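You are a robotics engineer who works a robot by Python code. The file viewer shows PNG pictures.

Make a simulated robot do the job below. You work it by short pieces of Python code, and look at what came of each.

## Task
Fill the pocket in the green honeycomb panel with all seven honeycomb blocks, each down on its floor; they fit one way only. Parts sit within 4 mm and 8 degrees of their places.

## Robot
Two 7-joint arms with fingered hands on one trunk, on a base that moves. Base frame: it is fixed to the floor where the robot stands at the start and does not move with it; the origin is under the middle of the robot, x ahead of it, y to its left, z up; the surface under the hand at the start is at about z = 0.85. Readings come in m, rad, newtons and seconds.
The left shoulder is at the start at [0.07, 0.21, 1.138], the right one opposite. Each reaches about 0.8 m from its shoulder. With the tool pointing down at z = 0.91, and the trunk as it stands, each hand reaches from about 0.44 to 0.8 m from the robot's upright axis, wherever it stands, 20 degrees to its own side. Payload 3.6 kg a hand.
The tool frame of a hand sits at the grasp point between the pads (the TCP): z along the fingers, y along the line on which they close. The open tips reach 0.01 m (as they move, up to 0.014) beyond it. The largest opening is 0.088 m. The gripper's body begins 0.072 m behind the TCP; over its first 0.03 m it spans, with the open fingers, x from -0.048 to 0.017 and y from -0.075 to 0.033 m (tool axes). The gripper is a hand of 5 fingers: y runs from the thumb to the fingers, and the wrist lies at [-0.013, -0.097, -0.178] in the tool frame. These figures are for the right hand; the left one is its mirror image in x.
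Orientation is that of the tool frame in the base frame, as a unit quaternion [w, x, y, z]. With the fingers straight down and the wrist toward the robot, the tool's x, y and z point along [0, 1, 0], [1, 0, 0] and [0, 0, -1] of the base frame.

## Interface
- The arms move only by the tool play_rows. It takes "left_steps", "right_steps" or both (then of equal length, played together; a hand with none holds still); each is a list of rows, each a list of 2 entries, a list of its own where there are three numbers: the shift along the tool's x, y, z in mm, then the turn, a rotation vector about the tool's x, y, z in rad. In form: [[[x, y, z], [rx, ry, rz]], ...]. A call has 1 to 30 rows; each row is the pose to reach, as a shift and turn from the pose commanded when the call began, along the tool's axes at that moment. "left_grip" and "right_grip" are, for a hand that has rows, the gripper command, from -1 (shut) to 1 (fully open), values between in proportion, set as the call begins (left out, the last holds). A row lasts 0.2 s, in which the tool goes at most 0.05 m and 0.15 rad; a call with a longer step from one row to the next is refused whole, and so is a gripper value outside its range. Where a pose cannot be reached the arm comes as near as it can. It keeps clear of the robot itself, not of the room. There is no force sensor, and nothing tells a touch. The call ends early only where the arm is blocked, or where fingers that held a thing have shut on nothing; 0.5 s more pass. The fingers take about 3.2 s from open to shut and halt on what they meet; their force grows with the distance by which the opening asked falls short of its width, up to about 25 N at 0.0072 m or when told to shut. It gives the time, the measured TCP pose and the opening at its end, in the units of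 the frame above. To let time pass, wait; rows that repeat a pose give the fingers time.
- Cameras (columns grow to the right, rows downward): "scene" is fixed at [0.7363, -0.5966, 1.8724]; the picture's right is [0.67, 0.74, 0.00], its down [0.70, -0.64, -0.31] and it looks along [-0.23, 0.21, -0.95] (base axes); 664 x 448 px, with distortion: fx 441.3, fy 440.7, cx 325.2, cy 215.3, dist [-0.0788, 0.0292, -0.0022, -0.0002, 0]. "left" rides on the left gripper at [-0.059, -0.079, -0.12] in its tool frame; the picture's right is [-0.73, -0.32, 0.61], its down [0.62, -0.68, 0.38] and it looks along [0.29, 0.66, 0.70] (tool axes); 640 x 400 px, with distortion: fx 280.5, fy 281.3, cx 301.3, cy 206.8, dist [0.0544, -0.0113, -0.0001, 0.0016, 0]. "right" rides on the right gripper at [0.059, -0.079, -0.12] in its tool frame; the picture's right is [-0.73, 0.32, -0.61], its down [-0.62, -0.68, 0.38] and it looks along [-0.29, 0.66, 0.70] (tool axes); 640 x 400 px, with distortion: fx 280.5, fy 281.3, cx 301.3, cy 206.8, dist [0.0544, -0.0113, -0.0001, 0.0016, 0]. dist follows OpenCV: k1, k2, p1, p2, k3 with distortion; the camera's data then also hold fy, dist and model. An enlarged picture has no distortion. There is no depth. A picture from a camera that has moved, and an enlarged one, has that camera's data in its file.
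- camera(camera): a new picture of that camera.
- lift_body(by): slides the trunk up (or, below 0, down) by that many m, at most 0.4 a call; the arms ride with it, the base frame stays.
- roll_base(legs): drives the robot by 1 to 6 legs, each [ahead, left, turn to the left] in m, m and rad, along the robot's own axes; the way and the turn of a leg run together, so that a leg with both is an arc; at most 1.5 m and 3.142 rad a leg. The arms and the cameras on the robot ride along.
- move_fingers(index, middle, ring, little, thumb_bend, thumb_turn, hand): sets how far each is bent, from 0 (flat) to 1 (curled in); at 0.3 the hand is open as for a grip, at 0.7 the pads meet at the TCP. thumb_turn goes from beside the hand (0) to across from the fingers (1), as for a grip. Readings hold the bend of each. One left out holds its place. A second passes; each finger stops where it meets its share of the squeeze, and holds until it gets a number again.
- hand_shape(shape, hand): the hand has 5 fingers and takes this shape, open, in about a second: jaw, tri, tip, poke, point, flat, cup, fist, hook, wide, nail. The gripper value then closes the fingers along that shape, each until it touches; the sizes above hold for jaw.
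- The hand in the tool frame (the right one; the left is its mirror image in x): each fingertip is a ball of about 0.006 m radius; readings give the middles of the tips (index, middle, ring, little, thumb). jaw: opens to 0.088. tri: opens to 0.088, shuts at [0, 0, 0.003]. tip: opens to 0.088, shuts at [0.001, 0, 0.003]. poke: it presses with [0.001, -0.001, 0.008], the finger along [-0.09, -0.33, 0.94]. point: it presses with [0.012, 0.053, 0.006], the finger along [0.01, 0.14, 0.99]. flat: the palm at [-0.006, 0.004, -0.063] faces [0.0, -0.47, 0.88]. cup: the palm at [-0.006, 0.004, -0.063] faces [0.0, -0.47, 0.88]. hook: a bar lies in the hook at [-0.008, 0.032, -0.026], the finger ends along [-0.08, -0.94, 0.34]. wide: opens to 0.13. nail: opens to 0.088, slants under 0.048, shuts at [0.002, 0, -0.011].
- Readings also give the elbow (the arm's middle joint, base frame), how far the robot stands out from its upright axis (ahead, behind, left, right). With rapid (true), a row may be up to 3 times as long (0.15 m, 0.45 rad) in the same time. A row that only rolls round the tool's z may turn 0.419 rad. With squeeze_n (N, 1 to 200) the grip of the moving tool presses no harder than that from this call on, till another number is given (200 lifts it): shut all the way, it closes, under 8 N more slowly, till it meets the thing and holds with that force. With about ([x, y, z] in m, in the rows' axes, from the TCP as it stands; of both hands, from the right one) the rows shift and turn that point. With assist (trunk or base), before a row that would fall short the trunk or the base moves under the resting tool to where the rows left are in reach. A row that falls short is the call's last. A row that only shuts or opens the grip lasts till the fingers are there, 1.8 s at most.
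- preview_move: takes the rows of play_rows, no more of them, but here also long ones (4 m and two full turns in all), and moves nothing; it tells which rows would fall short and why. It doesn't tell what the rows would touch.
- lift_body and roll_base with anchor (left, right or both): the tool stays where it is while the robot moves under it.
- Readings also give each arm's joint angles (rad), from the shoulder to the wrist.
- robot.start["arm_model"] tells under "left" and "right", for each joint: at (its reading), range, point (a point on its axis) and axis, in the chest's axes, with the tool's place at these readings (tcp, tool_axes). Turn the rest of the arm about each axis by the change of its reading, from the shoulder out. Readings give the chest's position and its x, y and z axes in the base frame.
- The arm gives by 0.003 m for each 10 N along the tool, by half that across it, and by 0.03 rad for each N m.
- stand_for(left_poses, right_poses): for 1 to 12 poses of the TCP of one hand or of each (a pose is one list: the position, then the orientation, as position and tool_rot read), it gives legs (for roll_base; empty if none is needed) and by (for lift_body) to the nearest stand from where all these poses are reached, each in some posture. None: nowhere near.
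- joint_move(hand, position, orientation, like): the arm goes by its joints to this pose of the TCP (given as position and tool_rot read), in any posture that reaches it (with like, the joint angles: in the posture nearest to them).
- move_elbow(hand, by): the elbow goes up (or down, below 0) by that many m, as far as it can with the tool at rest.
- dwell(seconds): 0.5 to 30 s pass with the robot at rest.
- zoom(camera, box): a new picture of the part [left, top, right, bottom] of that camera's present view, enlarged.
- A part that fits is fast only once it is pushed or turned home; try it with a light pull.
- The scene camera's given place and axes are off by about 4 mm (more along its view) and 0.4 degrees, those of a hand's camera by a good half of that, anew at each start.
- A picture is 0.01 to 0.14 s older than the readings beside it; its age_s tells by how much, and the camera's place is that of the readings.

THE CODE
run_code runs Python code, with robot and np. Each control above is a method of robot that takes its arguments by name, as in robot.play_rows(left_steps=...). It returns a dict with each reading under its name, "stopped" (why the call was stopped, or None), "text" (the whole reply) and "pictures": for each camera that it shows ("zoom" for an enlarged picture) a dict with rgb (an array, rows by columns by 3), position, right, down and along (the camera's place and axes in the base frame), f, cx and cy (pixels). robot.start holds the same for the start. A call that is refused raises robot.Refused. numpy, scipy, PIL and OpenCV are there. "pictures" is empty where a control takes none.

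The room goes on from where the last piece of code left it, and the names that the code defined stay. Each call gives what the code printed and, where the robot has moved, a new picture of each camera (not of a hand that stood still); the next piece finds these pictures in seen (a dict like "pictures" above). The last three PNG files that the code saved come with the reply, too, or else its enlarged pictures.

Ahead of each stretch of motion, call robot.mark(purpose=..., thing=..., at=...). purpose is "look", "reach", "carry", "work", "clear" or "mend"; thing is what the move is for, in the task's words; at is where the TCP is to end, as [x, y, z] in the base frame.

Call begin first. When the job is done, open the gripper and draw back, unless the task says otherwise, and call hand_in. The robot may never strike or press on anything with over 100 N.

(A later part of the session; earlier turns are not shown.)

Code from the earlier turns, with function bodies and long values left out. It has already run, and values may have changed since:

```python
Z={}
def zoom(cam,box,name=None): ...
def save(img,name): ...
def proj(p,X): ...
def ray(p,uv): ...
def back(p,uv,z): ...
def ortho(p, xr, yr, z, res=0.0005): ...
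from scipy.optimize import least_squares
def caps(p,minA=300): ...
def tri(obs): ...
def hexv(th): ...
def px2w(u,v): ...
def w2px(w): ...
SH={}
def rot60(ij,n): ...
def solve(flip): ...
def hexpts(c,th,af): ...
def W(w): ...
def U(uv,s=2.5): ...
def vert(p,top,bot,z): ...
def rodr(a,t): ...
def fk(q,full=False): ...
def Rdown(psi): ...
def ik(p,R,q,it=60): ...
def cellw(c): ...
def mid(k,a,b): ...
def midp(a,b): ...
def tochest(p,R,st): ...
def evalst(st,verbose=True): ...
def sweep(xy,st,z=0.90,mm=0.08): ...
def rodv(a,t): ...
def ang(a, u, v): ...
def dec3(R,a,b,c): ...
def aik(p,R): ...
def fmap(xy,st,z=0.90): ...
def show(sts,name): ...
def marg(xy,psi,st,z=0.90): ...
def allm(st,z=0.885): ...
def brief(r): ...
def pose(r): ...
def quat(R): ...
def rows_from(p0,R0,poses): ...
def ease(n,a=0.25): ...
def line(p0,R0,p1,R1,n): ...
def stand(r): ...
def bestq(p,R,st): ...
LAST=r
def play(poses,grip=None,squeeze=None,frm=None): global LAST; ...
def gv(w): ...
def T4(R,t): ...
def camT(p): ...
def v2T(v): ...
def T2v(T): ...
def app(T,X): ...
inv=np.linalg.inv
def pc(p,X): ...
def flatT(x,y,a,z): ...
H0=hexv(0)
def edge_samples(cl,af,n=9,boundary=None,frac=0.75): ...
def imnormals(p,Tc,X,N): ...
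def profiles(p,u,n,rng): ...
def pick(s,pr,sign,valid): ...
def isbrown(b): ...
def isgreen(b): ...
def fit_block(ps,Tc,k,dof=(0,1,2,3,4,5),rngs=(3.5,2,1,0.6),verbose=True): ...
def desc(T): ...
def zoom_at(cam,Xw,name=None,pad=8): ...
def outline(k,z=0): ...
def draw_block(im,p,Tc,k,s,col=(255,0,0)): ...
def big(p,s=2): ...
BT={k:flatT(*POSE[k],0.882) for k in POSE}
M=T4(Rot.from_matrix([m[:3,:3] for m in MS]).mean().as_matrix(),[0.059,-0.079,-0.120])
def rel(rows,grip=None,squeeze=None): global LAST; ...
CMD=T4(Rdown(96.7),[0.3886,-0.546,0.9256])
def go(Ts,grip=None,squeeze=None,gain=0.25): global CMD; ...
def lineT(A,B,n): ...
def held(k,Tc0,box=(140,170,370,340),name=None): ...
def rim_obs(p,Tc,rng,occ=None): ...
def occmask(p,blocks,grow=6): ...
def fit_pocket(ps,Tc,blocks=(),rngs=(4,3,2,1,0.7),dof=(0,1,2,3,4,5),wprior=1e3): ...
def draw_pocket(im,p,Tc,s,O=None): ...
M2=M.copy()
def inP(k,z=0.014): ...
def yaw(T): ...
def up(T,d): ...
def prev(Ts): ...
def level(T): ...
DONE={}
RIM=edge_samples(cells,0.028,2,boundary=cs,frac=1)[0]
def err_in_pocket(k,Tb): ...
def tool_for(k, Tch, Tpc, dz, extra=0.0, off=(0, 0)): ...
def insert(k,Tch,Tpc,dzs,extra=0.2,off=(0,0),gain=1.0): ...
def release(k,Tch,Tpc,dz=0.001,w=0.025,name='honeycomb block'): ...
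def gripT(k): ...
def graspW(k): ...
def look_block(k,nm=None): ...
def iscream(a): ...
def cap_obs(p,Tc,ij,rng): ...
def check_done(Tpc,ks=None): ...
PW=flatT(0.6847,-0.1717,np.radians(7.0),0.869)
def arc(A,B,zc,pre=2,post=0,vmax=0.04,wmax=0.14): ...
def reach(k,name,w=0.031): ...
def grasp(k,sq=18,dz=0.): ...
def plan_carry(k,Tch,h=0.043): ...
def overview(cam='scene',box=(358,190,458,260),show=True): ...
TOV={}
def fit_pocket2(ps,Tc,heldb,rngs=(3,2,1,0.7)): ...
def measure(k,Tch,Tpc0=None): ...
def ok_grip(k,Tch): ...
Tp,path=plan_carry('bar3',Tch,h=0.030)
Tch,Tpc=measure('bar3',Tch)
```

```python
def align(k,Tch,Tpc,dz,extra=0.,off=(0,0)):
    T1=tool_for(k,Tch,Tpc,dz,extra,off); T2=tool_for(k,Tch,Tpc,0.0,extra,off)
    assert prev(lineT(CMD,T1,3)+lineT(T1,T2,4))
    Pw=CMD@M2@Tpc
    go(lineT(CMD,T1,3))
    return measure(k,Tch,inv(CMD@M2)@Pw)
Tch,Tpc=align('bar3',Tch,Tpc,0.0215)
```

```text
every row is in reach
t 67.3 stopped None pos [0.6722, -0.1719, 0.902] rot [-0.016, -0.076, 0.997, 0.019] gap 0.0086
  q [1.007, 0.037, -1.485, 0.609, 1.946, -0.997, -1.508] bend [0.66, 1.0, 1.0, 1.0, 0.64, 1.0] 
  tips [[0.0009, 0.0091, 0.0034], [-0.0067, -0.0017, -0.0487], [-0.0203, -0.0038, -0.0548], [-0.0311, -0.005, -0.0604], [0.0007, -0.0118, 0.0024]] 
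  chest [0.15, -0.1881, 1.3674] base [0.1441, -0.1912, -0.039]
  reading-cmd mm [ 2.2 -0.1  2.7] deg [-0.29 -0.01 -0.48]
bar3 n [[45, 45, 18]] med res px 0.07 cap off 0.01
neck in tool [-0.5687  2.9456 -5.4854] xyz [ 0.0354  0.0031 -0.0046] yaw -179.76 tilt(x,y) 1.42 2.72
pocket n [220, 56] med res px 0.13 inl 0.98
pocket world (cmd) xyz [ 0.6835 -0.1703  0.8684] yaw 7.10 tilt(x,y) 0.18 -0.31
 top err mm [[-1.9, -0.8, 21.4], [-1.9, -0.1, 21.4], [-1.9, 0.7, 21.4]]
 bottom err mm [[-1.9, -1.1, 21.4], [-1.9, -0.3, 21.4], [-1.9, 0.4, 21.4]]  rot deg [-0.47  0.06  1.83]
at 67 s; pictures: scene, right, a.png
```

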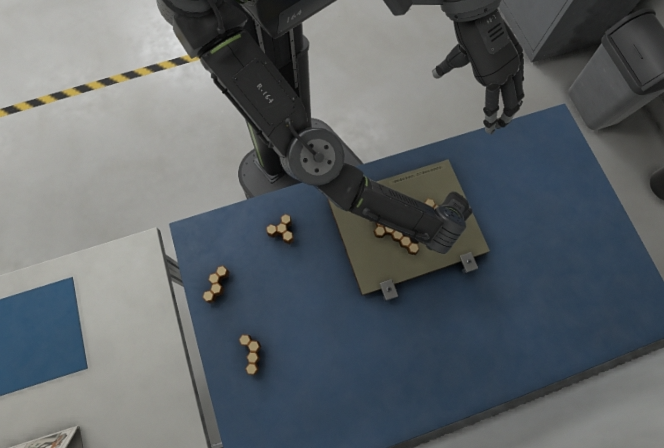

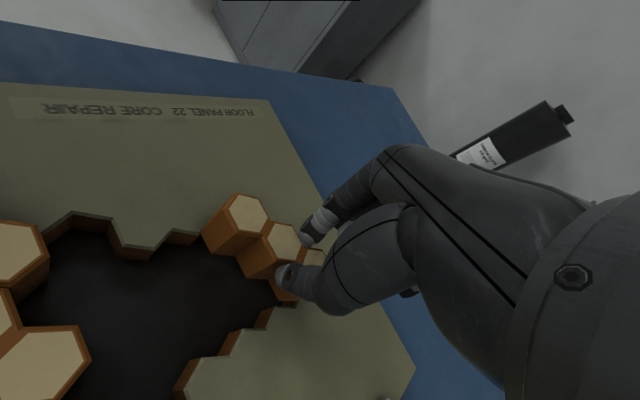

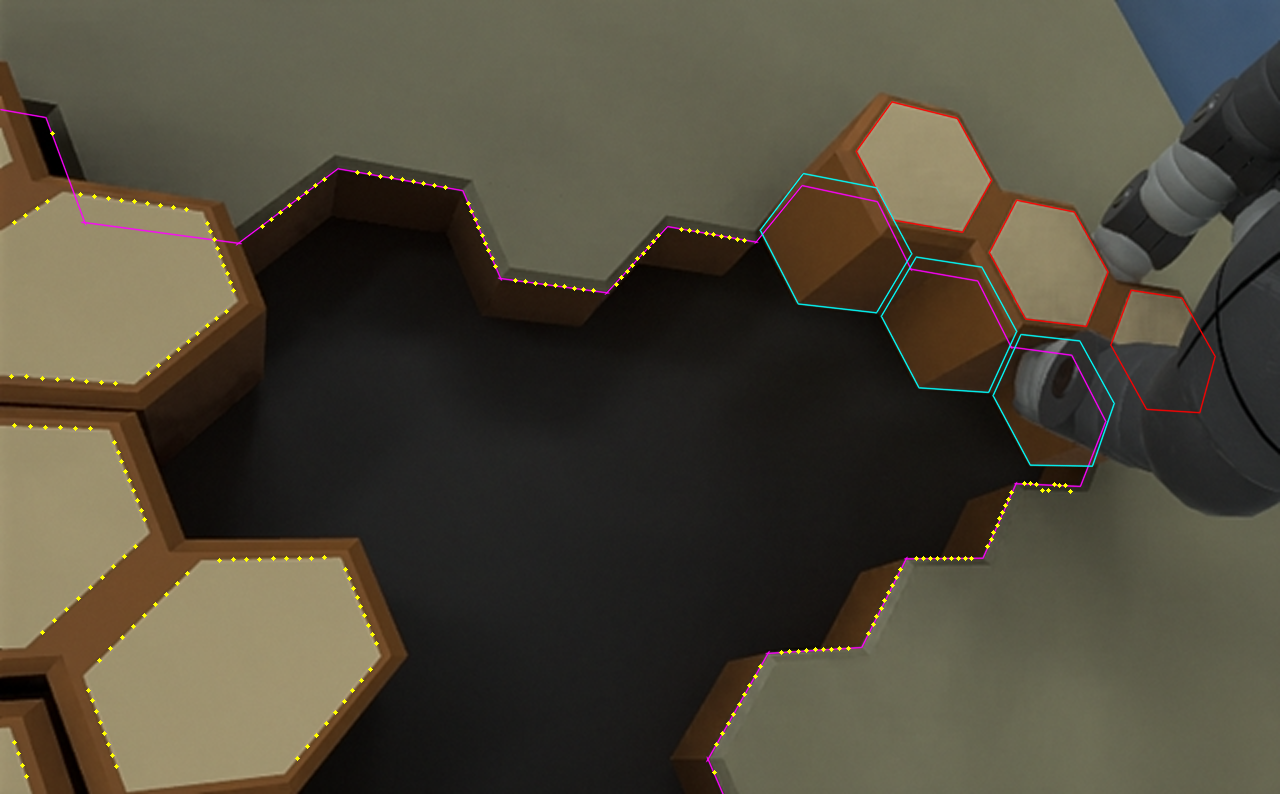

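```python
Tch,Tpc=insert('bar3',Tch,Tpc,[0.0205,0.0185,0.015,0.010,0.005,0.001],extra=0,off=(-0.0003,0.0))
```

```text
t 69.1 stopped None pos [0.6745, -0.1714, 0.8842] rot [-0.016, -0.063, 0.998, 0.026] gap 0.0097
  q [0.979, -0.072, -1.429, 0.37, 1.974, -1.021, -1.646] bend [0.68, 1.0, 1.0, 1.0, 0.63, 1.0] 
  tips [[0.0009, 0.0091, 0.0034], [-0.0067, -0.0017, -0.0487], [-0.0203, -0.0038, -0.0548], [-0.0311, -0.005, -0.0604], [-0.0007, -0.0121, 0.002]] 
  chest [0.1497, -0.1887, 1.3675] base [0.1442, -0.1913, -0.039]
  reading-cmd mm [2.9 0.3 5.3] deg [ 0.02  0.09 -0.15]
bar3 n [[45, 42, 17]] med res px 0.10 cap off 0.05
neck in tool [-3.1629  2.6231 -5.9468] xyz [ 0.0321  0.0034 -0.0132] yaw -178.75 tilt(x,y) -11.53 2.98
pocket n [145, 48] med res px 0.12 inl 0.98
pocket world (cmd) xyz [ 0.6811 -0.1708  0.866 ] yaw 6.91 tilt(x,y) 0.15 -0.11
 top err mm [[5.7, -0.1, 11.9], [5.0, -0.1, 6.5], [4.4, -0.2, 1.1]]
 bottom err mm [[-1.6, -0.2, 12.7], [-2.2, -0.3, 7.3], [-2.8, -0.3, 1.9]]  rot deg [-0.25 13.03 -0.11]
at 69 s; pictures: scene, right, a.png
```

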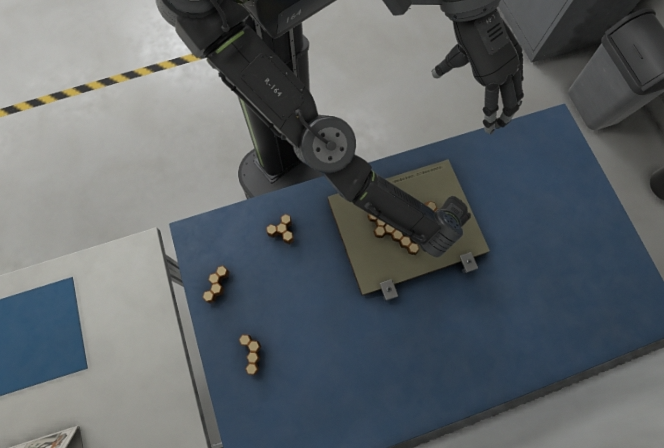

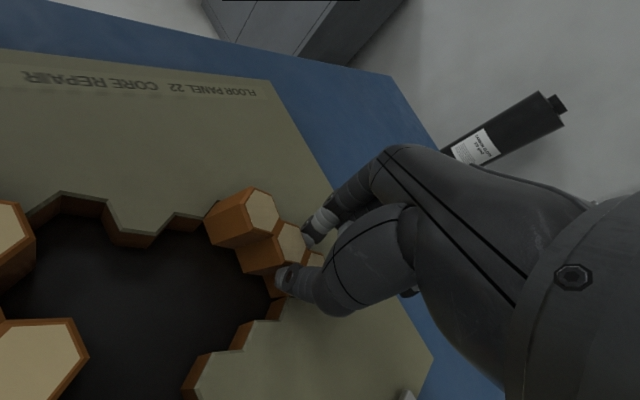

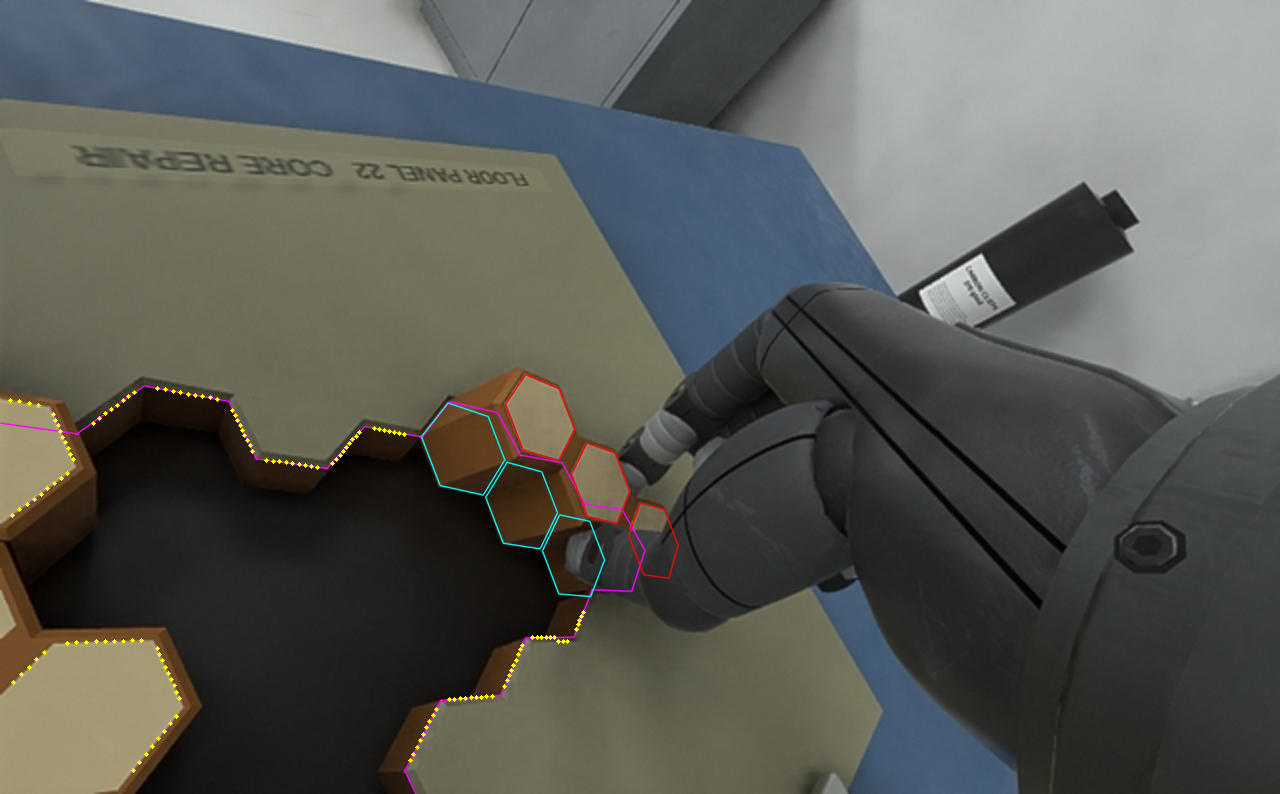

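```python
p,Tch=held('bar3',Tch); err_in_pocket('bar3',inv(Tpc)@Tch)
Pfree=flatT(0.6822,-0.1705,np.radians(7.05),0.8680)
T1=Pfree@inP('bar3',0.014+0.0165)@inv(M2@Tch); T2=Pfree@inP('bar3')@inv(M2@Tch)
print(T2v(inv(CMD)@T1),(T1-CMD)[:3,3])
if prev(lineT(CMD,T1,5)+lineT(T1,T2,4)):
    robot.mark(purpose='mend',thing='fourth honeycomb block',at=T2[:3,3].tolist())
    go(lineT(CMD,T1,5))
    Tch,Tpc=measure('bar3',Tch,inv(CMD@M2)@Pfree)
```

```text
bar3 n [[45, 42, 17]] med res px 0.10 cap off 0.05
neck in tool [-3.1588  2.6208 -5.9494] xyz [ 0.0321  0.0034 -0.0132] yaw -178.76 tilt(x,y) -11.54 2.97
 top err mm [[5.7, -0.1, 11.9], [5.0, -0.1, 6.5], [4.4, -0.2, 1.1]]
 bottom err mm [[-1.6, -0.2, 12.7], [-2.2, -0.3, 7.3], [-2.8, -0.3, 1.9]]  rot deg [-0.24 13.05 -0.1 ]
[ 0.0028  0.0011 -0.0142  0.     -0.2295 -0.0162] [-0.0025  0.0001  0.0143]
every row is in reach
t 70.6 stopped None pos [0.6729, -0.1732, 0.8959] rot [0.099, -0.068, 0.992, 0.035] gap 0.0097
  q [0.979, 0.22, -1.571, 0.979, 1.848, -0.67, -1.428] bend [0.67, 1.0, 1.0, 1.0, 0.63, 1.0] 
  tips [[0.0009, 0.0091, 0.0034], [-0.0067, -0.0017, -0.0487], [-0.0203, -0.0038, -0.0548], [-0.0311, -0.005, -0.0604], [-0.0007, -0.0121, 0.002]] 
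  chest [0.1502, -0.1881, 1.3671] base [0.1441, -0.1912, -0.039]
  reading-cmd mm [ 3.8 -1.5  2.7] deg [ 0.23  0.04 -0.09]
bar3 n [[45, 42, 17]] med res px 0.07 cap off 0.05
neck in tool [-3.0299  2.4581 -5.5429] xyz [ 0.0322  0.0026 -0.0129] yaw -179.81 tilt(x,y) -11.75 2.48
pocket n [163, 48] med res px 0.11 inl 0.96
pocket world (cmd) xyz [ 0.6831 -0.1706  0.8686] yaw 6.93 tilt(x,y) 0.13 0.11
 top err mm [[-1.0, -0.8, 15.4], [-1.0, -0.3, 15.4], [-1.0, 0.2, 15.4]]
 bottom err mm [[-1.1, -0.4, 15.4], [-1.1, 0.0, 15.4], [-1.1, 0.5, 15.4]]  rot deg [0.58 0.06 1.16]
at 71 s; pictures: scene, right, a.png
```

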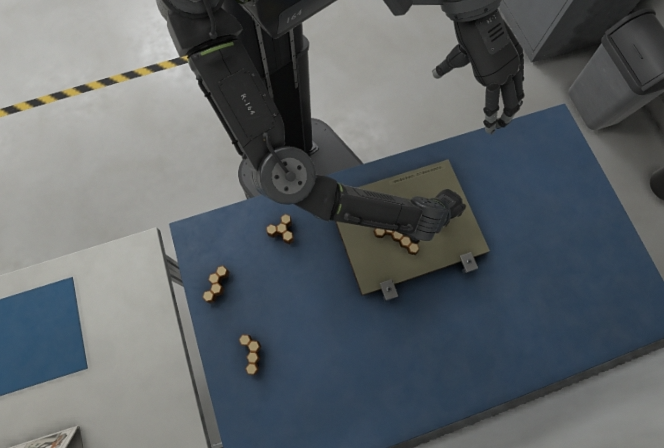

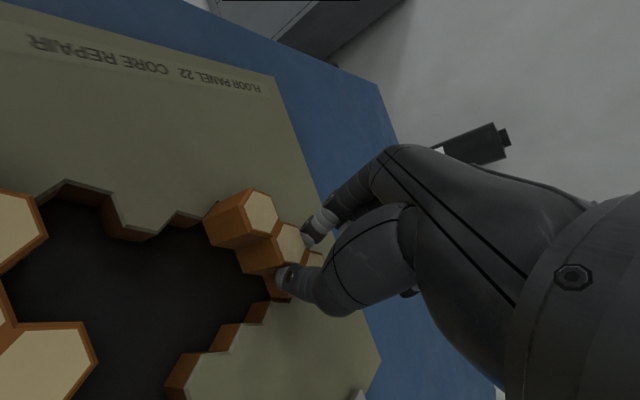

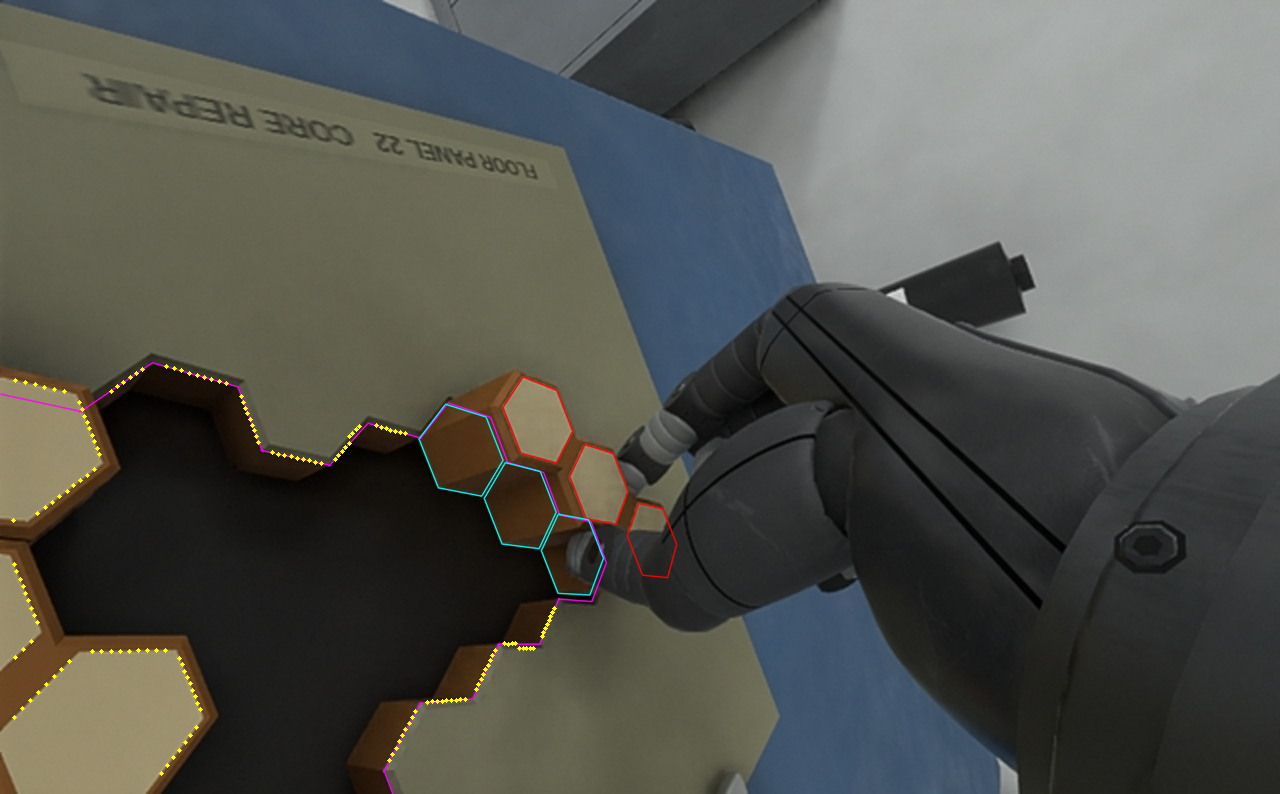

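```python
def zoom_at(cam,Xw,name=None,pad=8):
    p=dict(robot.camera(camera=cam)['pictures'][cam]); h,w=p['rgb'].shape[:2]
    Xc=app(inv(camT(p)),Xw); keep=(Xc[:,2]>0.02)&(np.linalg.norm(Xc[:,:2],axis=1)<1.5*Xc[:,2]); u=proj(p,np.array(Xw)[keep])
    b=[max(0,u[:,0].min()-pad),max(0,u[:,1].min()-pad),min(w,u[:,0].max()+pad),min(h,u[:,1].max()+pad)]
    return zoom(cam,b,name)
Tch,Tpc=insert('bar3',Tch,Tpc,[0.0155,0.0145,0.0125,0.010],extra=0,off=(0.0003,0.0))
```

```text
t 71.8 stopped None pos [0.6746, -0.1726, 0.8908] rot [0.098, -0.059, 0.993, 0.029] gap 0.0097
  q [0.976, 0.206, -1.576, 0.956, 1.836, -0.658, -1.408] bend [0.67, 1.0, 1.0, 1.0, 0.63, 1.0] 
  tips [[0.0009, 0.0091, 0.0034], [-0.0067, -0.0017, -0.0487], [-0.0203, -0.0038, -0.0548], [-0.0311, -0.005, -0.0604], [-0.0007, -0.0121, 0.002]] 
  chest [0.1518, -0.1878, 1.368] base [0.1442, -0.1912, -0.039]
  reading-cmd mm [ 4.2 -1.1  3. ] deg [ 0.21  0.29 -0.03]
bar3 n [[45, 40, 17]] med res px 0.12 cap off 0.06
neck in tool [-4.1913  2.6116 -5.2458] xyz [ 0.0301  0.0026 -0.0162] yaw -179.99 tilt(x,y) -17.47 2.99
pocket n [179, 49] med res px 0.12 inl 0.99
pocket world (cmd) xyz [ 0.6826 -0.1707  0.8685] yaw 6.90 tilt(x,y) -0.06 0.08
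 top err mm [[2.3, -0.0, 14.0], [2.2, 0.2, 11.4], [2.0, 0.3, 8.9]]
 bottom err mm [[-1.1, -0.4, 14.2], [-1.2, -0.2, 11.6], [-1.4, 0.0, 9.0]]  rot deg [-0.52  6.13  0.49]
at 72 s; pictures: scene, right, a.png
```

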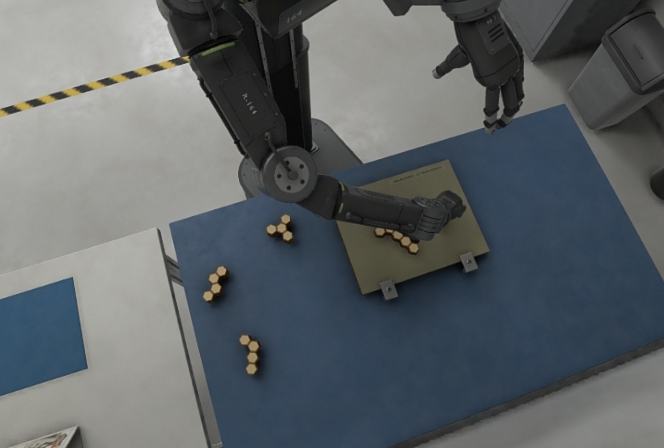

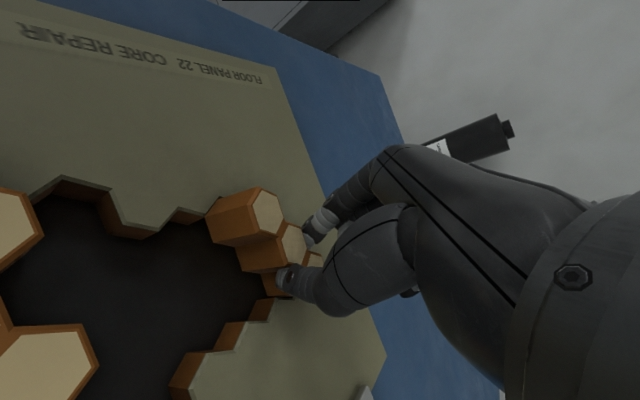

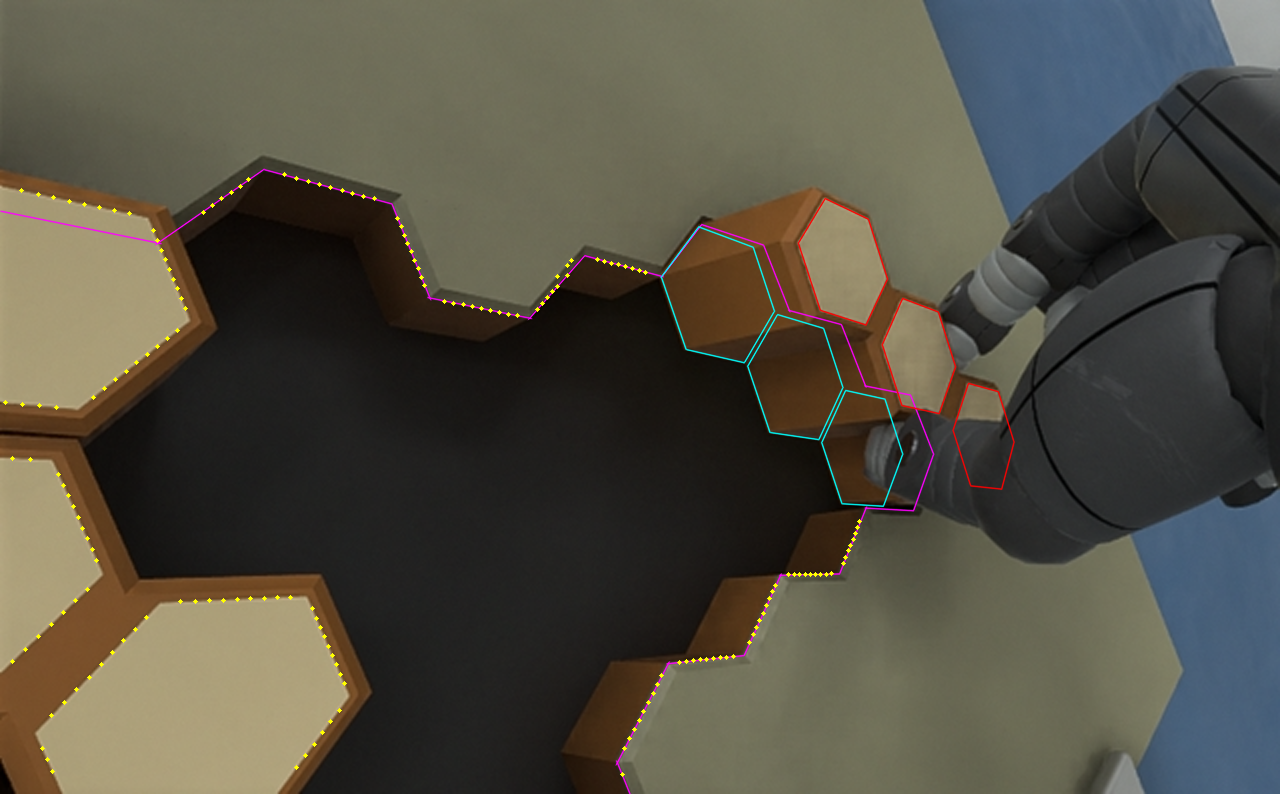

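```python
p,Tch=held('bar3',Tch)
Pfree=CMD@M2@Tpc
T1=tool_for('bar3',Tch,Tpc,0.0195,off=(0.0004,-0.0002)); T2=tool_for('bar3',Tch,Tpc,0,off=(0.0004,-0.0002))
print(T2v(inv(CMD)@T1),(T1-CMD)[:3,3])
if prev(lineT(CMD,T1,4)+lineT(T1,T2,4)):
    go(lineT(CMD,T1,4))
    Tch,Tpc=measure('bar3',Tch,inv(CMD@M2)@Pfree)
```

```text
bar3 n [[45, 40, 17]] med res px 0.11 cap off 0.06
neck in tool [-4.1901  2.6079 -5.2532] xyz [ 0.0301  0.0026 -0.0162] yaw -180.00 tilt(x,y) -17.47 3.00
[-0.0007  0.     -0.0092 -0.0079 -0.1073  0.0058] [-0.0011 -0.0005  0.0091]
every row is in reach
t 73.9 stopped None pos [0.6713, -0.1731, 0.8973] rot [0.151, -0.055, 0.986, 0.036] gap 0.0102
  q [0.976, 0.281, -1.611, 1.108, 1.737, -0.525, -1.335] bend [0.67, 1.0, 1.0, 1.0, 0.64, 1.0] 
  tips [[0.0009, 0.0091, 0.0034], [-0.0067, -0.0017, -0.0487], [-0.0203, -0.0038, -0.0548], [-0.0311, -0.005, -0.0604], [0.0011, -0.0128, 0.002]] 
  chest [0.1512, -0.1891, 1.3679] base [0.1441, -0.1912, -0.039]
  reading-cmd mm [ 2.  -1.1  0.3] deg [ 0.17  0.25 -0.02]
bar3 n [[45, 45, 18]] med res px 0.07 cap off 0.01
neck in tool [-1.802   1.5883 -5.1685] xyz [ 0.0338  0.0019 -0.0102] yaw -179.54 tilt(x,y) -8.07 1.34
pocket n [184, 53] med res px 0.12 inl 0.98
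pocket world (cmd) xyz [ 0.684  -0.1702  0.8707] yaw 6.75 tilt(x,y) -0.07 0.16
 top err mm [[-2.7, -1.1, 10.4], [-3.1, -1.4, 14.4], [-3.4, -1.8, 18.4]]
 bottom err mm [[2.6, -0.1, 10.8], [2.3, -0.4, 14.9], [1.9, -0.8, 18.9]]  rot deg [ 1.79 -9.67 -0.67]
at 74 s; pictures: scene, right, a.png
```

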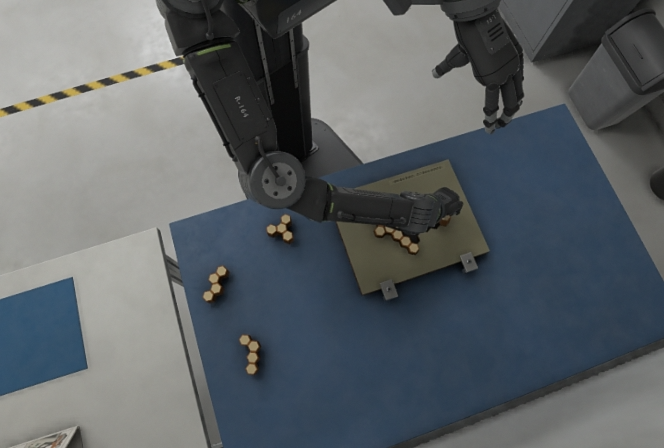

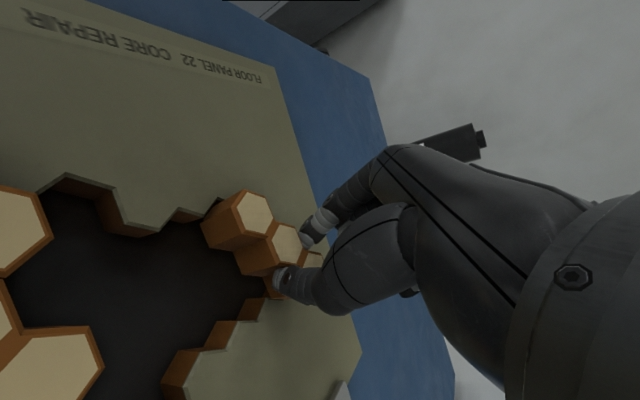

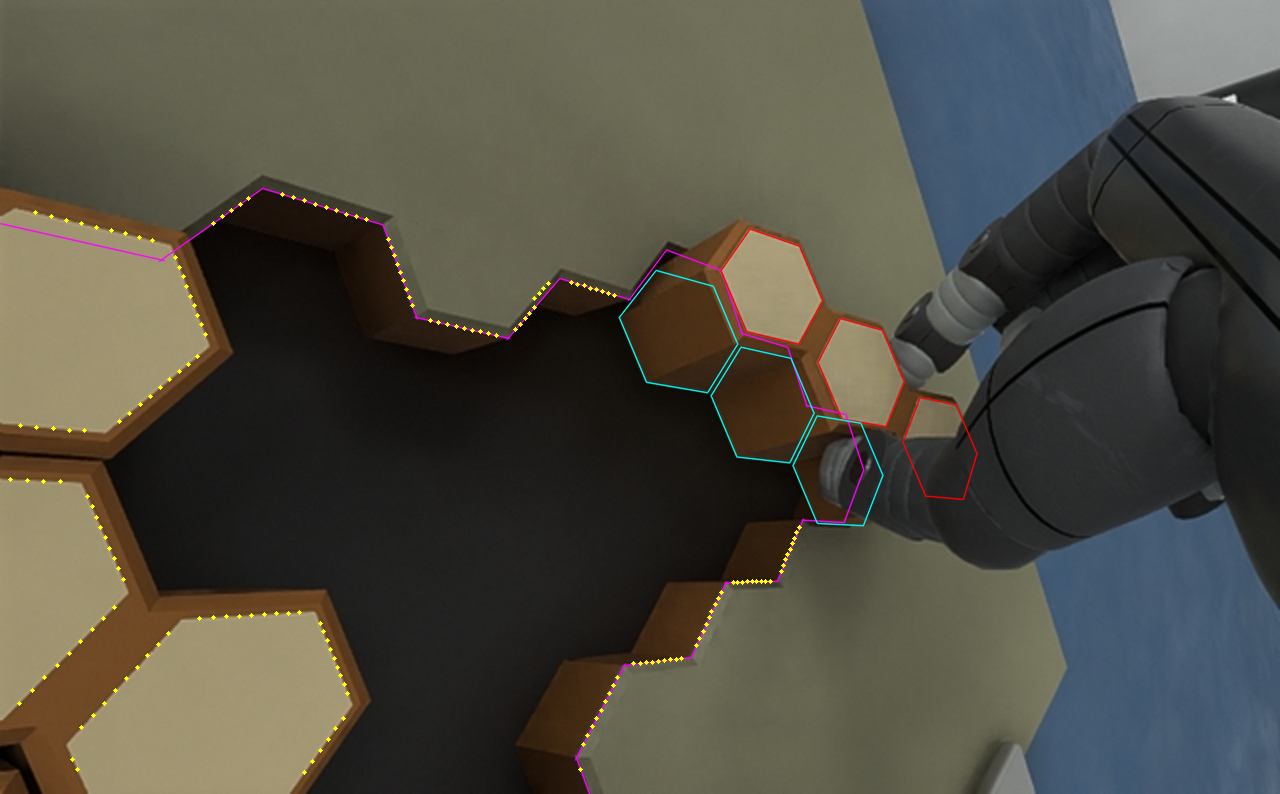

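```python
Pfree=flatT(0.6833,-0.1705,np.radians(6.85),0.8686)
def bar_pose(tilt,xe,z,ye=-0.1):
    R=rodr([0,1,0],np.radians(tilt)); cb=np.array([0.048+0.0115,0,-0.0305])
    tgt=np.array([0.0115+xe*1e-3,ye*1e-3,-0.018+z*1e-3]); return T4(R,tgt-R@cb)
Ts=[Pfree@bar_pose(*w)@inv(M2@Tch) for w in [(-8.8,0.2,23.5),(-7.5,-0.3,21.5),(-5.5,-0.3,18.8),(-3,-0.2,15.7),(-1,0,12.5),(0,0,9.5)]]
print([np.round((T-CMD)[:3,3]*1000,1).tolist() for T in Ts])
if prev(Ts):
    go(Ts); Tch,Tpc=measure('bar3',Tch,inv(CMD@M2)@Pfree)
```

```text
[[-1.8, 0.8, -0.5], [-1.8, 0.8, -1.9], [-1.0, 0.9, -3.7], [0.2, 1.1, -5.7], [1.3, 1.2, -8.0], [1.7, 1.3, -10.6]]
every row is in reach
t 75.7 stopped None pos [0.6714, -0.1711, 0.8879] rot [0.069, -0.062, 0.996, 0.016] gap 0.0101
  q [0.979, 0.161, -1.56, 0.876, 1.845, -0.737, -1.408] bend [0.67, 1.0, 1.0, 1.0, 0.64, 1.0] 
  tips [[0.0009, 0.0091, 0.0034], [-0.0067, -0.0017, -0.0487], [-0.0203, -0.0038, -0.0548], [-0.0311, -0.005, -0.0604], [0.0011, -0.0128, 0.002]] 
  chest [0.1517, -0.1888, 1.3679] base [0.1441, -0.1912, -0.039]
  reading-cmd mm [ 0.4 -0.3  1.5] deg [-0.01  0.09 -0.08]
bar3 n [[45, 45, 18]] med res px 0.08 cap off 0.02
neck in tool [-1.5279  1.5848 -5.2606] xyz [ 0.0344  0.0018 -0.0079] yaw -179.60 tilt(x,y) -4.19 1.26
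pocket n [178, 49] med res px 0.09 inl 1.00
pocket world (cmd) xyz [ 0.6852 -0.1709  0.8701] yaw 6.87 tilt(x,y) 0.09 -0.11
 top err mm [[-2.1, 0.6, 4.0], [-2.1, 0.6, 5.7], [-2.2, 0.6, 7.4]]
 bottom err mm [[0.2, 0.6, 4.1], [0.1, 0.6, 5.8], [0.1, 0.6, 7.5]]  rot deg [-0.02 -3.99 -0.06]
at 76 s; pictures: scene, right, a.png
```

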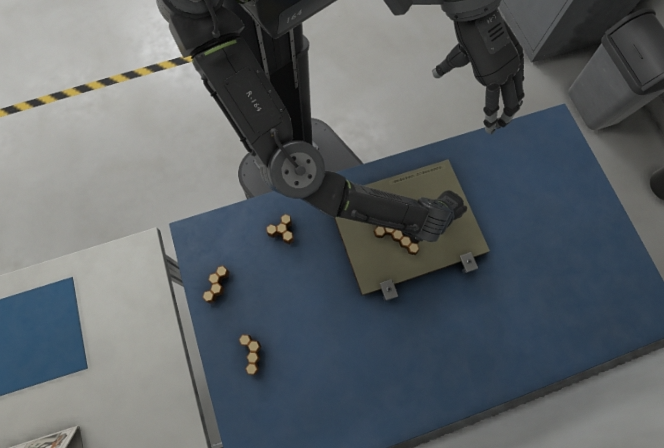

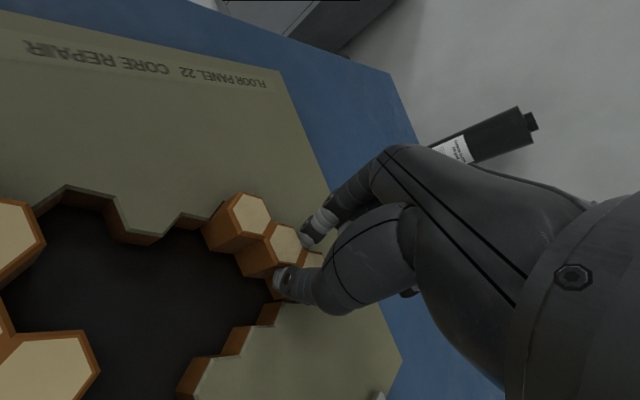

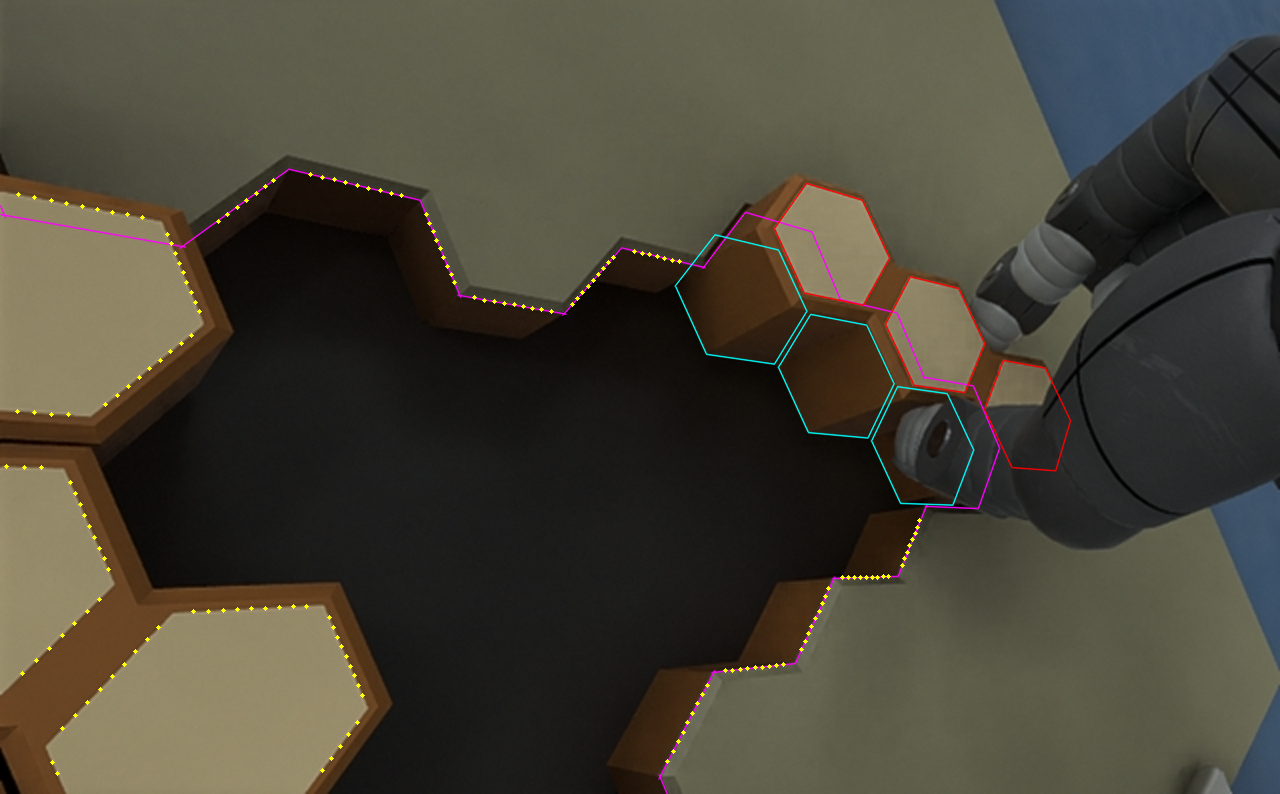

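```python
robot.mark(purpose='carry',thing='fourth honeycomb block',at=tool_for('bar3',Tch,Tpc,0)[:3,3].tolist())
Pfree=CMD@M2@Tpc; T1=tool_for('bar3',Tch,Tpc,0.0003,off=(-0.0003,0.0003))
if prev(lineT(CMD,T1,3)):
    go(lineT(CMD,T1,3)); Tch,Tpc=measure('bar3',Tch,inv(CMD@M2)@Pfree)
```

```text
every row is in reach
t 76.9 stopped None pos [0.6726, -0.1716, 0.8831] rot [0.035, -0.063, 0.997, 0.015] gap 0.0102
  q [0.97, 0.082, -1.522, 0.71, 1.901, -0.836, -1.487] bend [0.67, 1.0, 1.0, 1.0, 0.64, 1.0] 
  tips [[0.0009, 0.0091, 0.0034], [-0.0067, -0.0017, -0.0487], [-0.0203, -0.0038, -0.0548], [-0.0311, -0.005, -0.0604], [0.0011, -0.0128, 0.002]] 
  chest [0.1511, -0.1888, 1.3679] base [0.1441, -0.1912, -0.039]
  reading-cmd mm [ 0.  -0.7  3. ] deg [0.07 0.01 0.01]
bar3 n [[45, 45, 18]] med res px 0.08 cap off 0.02
neck in tool [-1.182   1.5202 -5.1617] xyz [ 0.0347  0.0022 -0.0077] yaw -178.96 tilt(x,y) -4.04 1.03
pocket n [176, 47] med res px 0.11 inl 1.00
pocket world (cmd) xyz [ 0.6849 -0.171   0.8692] yaw 6.80 tilt(x,y) 0.28 -0.17
 top err mm [[-0.4, 0.7, 0.8], [-0.4, 0.4, 0.9], [-0.4, 0.2, 1.0]]
 bottom err mm [[-0.2, 0.8, 0.8], [-0.2, 0.5, 0.9], [-0.2, 0.3, 1.0]]  rot deg [ 0.16 -0.32 -0.57]
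at 77 s; pictures: scene, right, a.png
```

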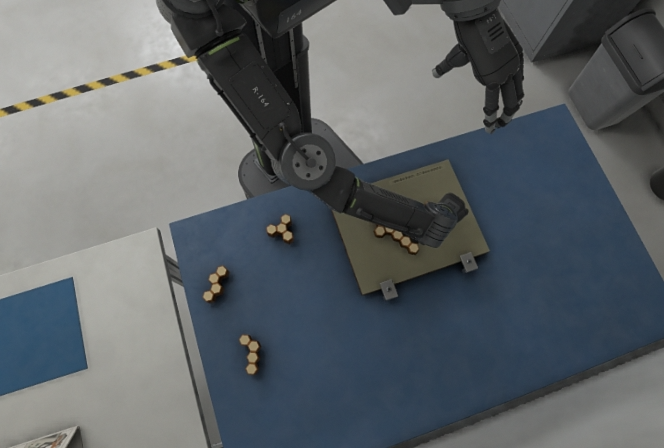

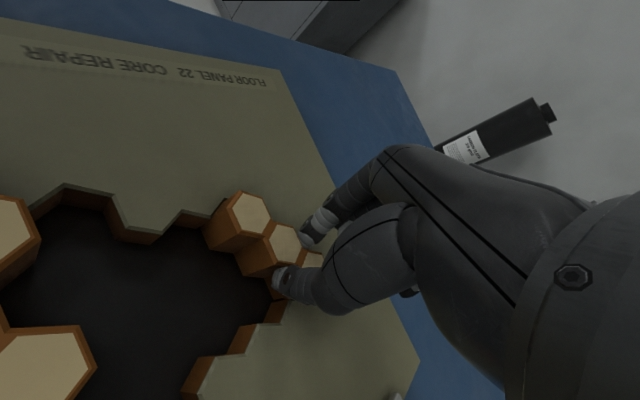

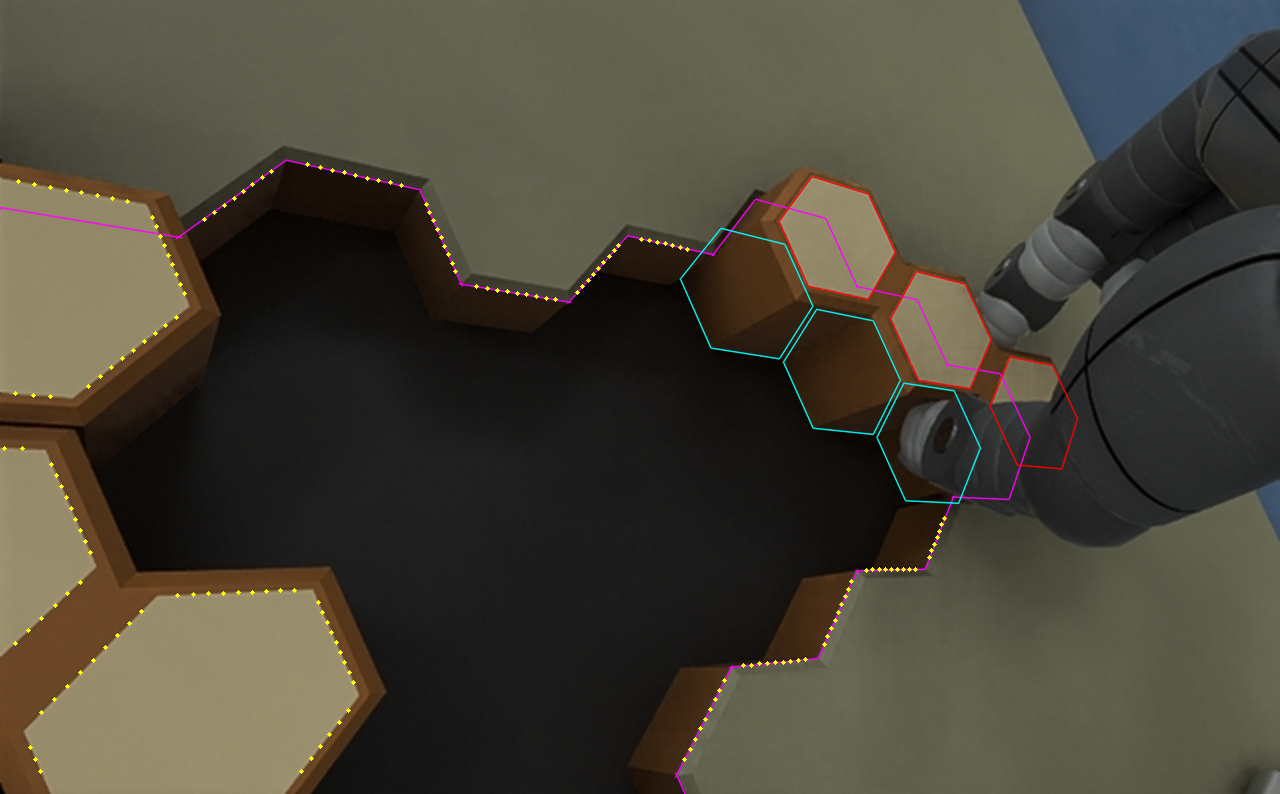

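```python
Tb,Tpc=release('bar3',Tch,Tpc,dz=0.0005,w=0.022,name='fourth honeycomb block')
ST=stand(LAST); print(marg(mid('worm',1,2),-135,ST,0.88),marg(midp((0,-3),(0,-2)),-23,ST,0.88))
```

```text
t 78.7 stopped None pos [0.6727, -0.1716, 0.883] rot [0.036, -0.063, 0.997, 0.015] gap 0.023
  q [0.969, 0.08, -1.517, 0.705, 1.902, -0.838, -1.492] bend [0.57, 0.93, 0.96, 0.98, 0.6, 1.0] 
  tips [[0.0005, 0.0193, 0.0041], [-0.0065, -0.0033, -0.0394], [-0.0208, -0.0062, -0.0464], [-0.0303, -0.0069, -0.054], [0.0001, -0.018, 0.0034]] 
  chest [0.1508, -0.189, 1.368] base [0.1441, -0.1912, -0.039]
  reading-cmd mm [ 0.1 -0.7  3.4] deg [ 0.08 -0.11  0.01]
bar3 n [[45, 45, 20]] med res px 0.08 cap off 0.02
neck in tool [-1.3175  0.2845 -4.3054] xyz [ 0.0346  0.0005 -0.0069] yaw -179.71 tilt(x,y) -4.17 1.76
pocket n [173, 45] med res px 0.11 inl 1.00
pocket world (cmd) xyz [ 0.6848 -0.1711  0.8689] yaw 6.80 tilt(x,y) 0.25 0.01
 top err mm [[-0.1, -1.0, -0.2], [-0.1, -0.9, -0.1], [-0.1, -0.8, -0.1]]
 bottom err mm [[0.0, -1.2, -0.2], [0.0, -1.1, -0.1], [0.0, -1.1, -0.1]]  rot deg [-0.39 -0.19  0.18]
-1 0.30452391276870516
at 79 s; pictures: scene, right, a.png
```

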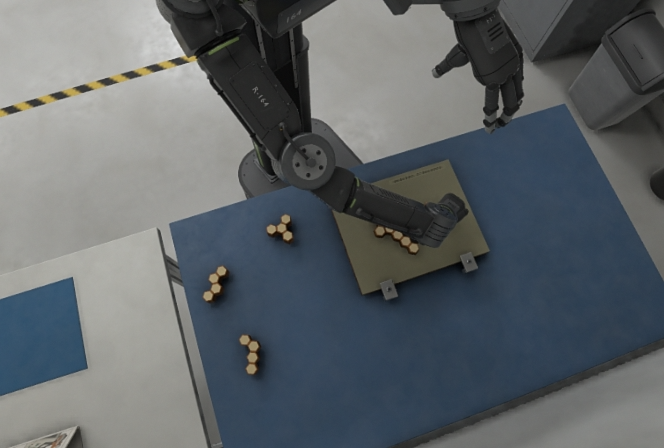

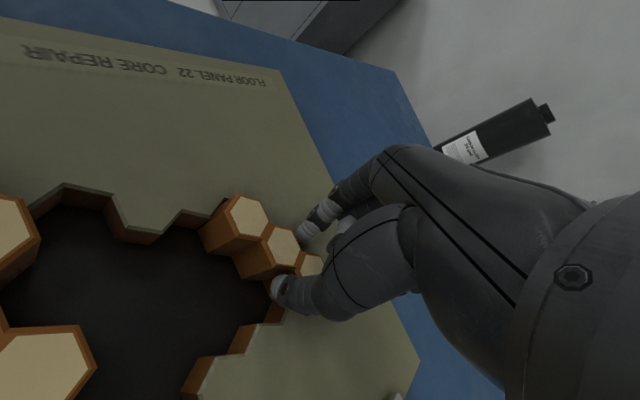

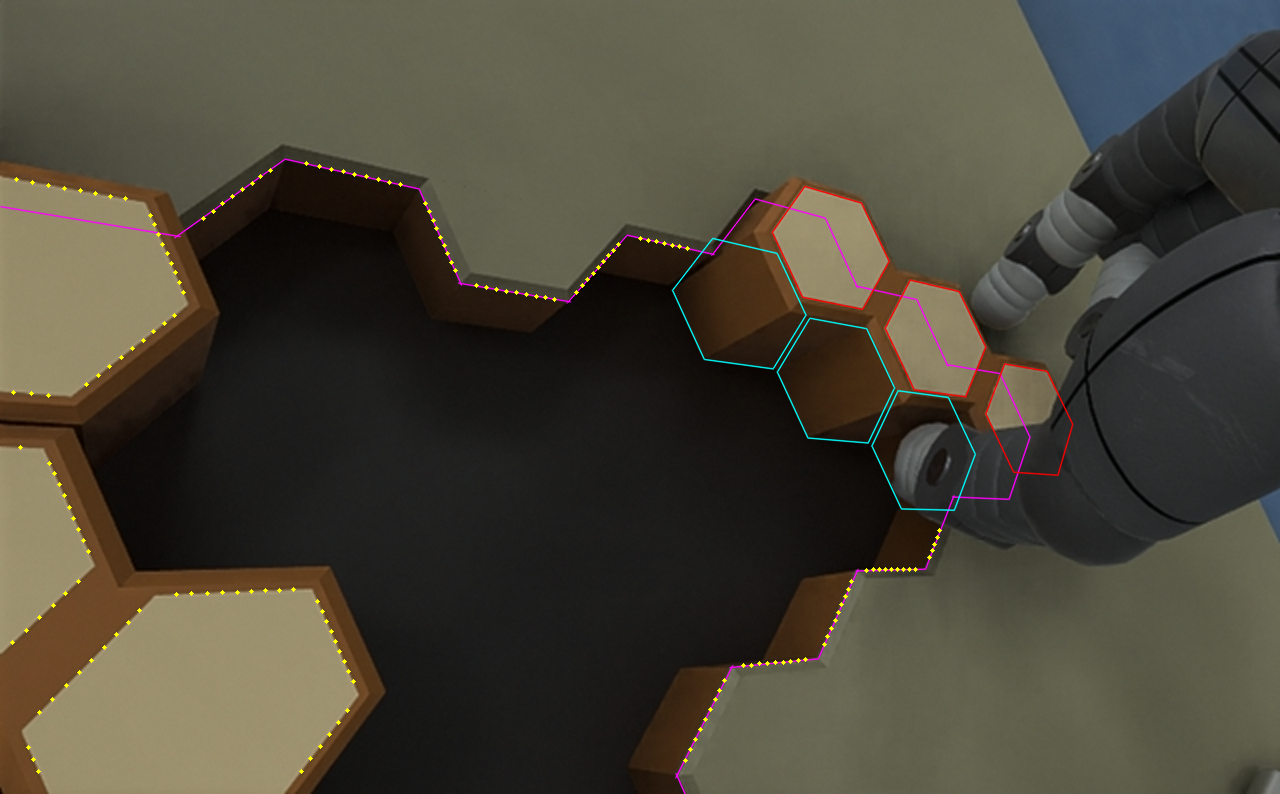

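```python
GP=np.array([-0.001,0.0034,-0.0043])
path=arc(CMD,graspW('worm'),0.925,pre=2,post=3); print(len(path),[round(yaw(T)) for T in path])
assert abs(yaw(path[len(path)//2]))<40
if len(path)>30:
    path=arc(CMD,graspW('worm'),0.925,pre=2,post=3,wmax=0.146); print(len(path))
if prev(path):
    robot.mark(purpose='reach',thing='fifth honeycomb block',at=graspW('worm')[:3,3].tolist())
    go(path,grip=gv(0.031)); look_block('worm')
    DONE['bar3']=inP('bar3'); overview('scene'); overview('left',(400,280,550,385),show=False)
```

```text
31 [97, 97, 96, 93, 88, 82, 74, 66, 58, 51, 43, 35, 27, 19, 11, 3, -5, -13, -20, -28, -36, -44, -52, -59, -66, -71, -74, -75, -75, -75, -75]
30
every row is in reach
t 85.2 stopped None pos [0.5979, -0.6948, 0.8765] rot [-0.004, 0.991, 0.132, 0.002] gap 0.0295
  q [0.525, 0.965, -1.04, 1.311, 0.414, -1.175, 1.883] bend [0.55, 0.93, 0.95, 0.96, 0.56, 1.0] 
  tips [[0.0007, 0.0225, 0.0036], [-0.0065, -0.0033, -0.0394], [-0.0208, -0.0054, -0.0474], [-0.0306, -0.0069, -0.0521], [0.0002, -0.0212, 0.0034]] 
  chest [0.1504, -0.1917, 1.3687] base [0.1441, -0.1912, -0.039]
  reading-cmd mm [-1.4  1.2 -0.4] deg [ 0.48 -0.17  0.16]
worm n [[25, 49, 45, 36]] med res px 0.07 cap off -0.01
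world xyz [ 0.5885 -0.6994  0.8816] yaw 14.93 tilt(x,y) -0.02 0.46 | prior xyz [ 0.5878 -0.6997  0.8802] yaw 15.02 tilt(x,y) 0.00 0.00
to grasp (tool) [ 0.8 -0.1 -1.3 -0.   0.   0.1]
   scene pistol 216 [[-0.8, -0.3], [-0.8, -0.4], [-0.7, -0.4], [-0.8, -0.4]]
   scene arch 216 [[-1.3, 0.3], [-1.3, -0.0], [-1.0, -0.2], [-0.7, -0.0]]
   scene bar4 216 [[0.2, -0.5], [0.2, -0.4], [0.2, -0.3], [0.2, -0.3]]
   scene bar3 162 [[-0.1, -1.1], [-0.1, -1.0], [-0.1, -0.9]]
pocket n [111] med res px 0.07 inl 0.98 wall off -0.06
   left pistol 216 [[-0.8, -0.4], [-0.8, -0.4], [-0.7, -0.4], [-0.8, -0.4]]
   left arch 216 [[-1.3, 0.3], [-1.3, -0.1], [-1.0, -0.2], [-0.7, -0.1]]
   left bar4 216 [[0.2, -0.6], [0.2, -0.5], [0.2, -0.4], [0.2, -0.3]]
   left bar3 157 [[-0.1, -1.2], [-0.1, -1.1], [-0.1, -0.9]]
at 85 s; pictures: scene, right, a.png, scene.png
```

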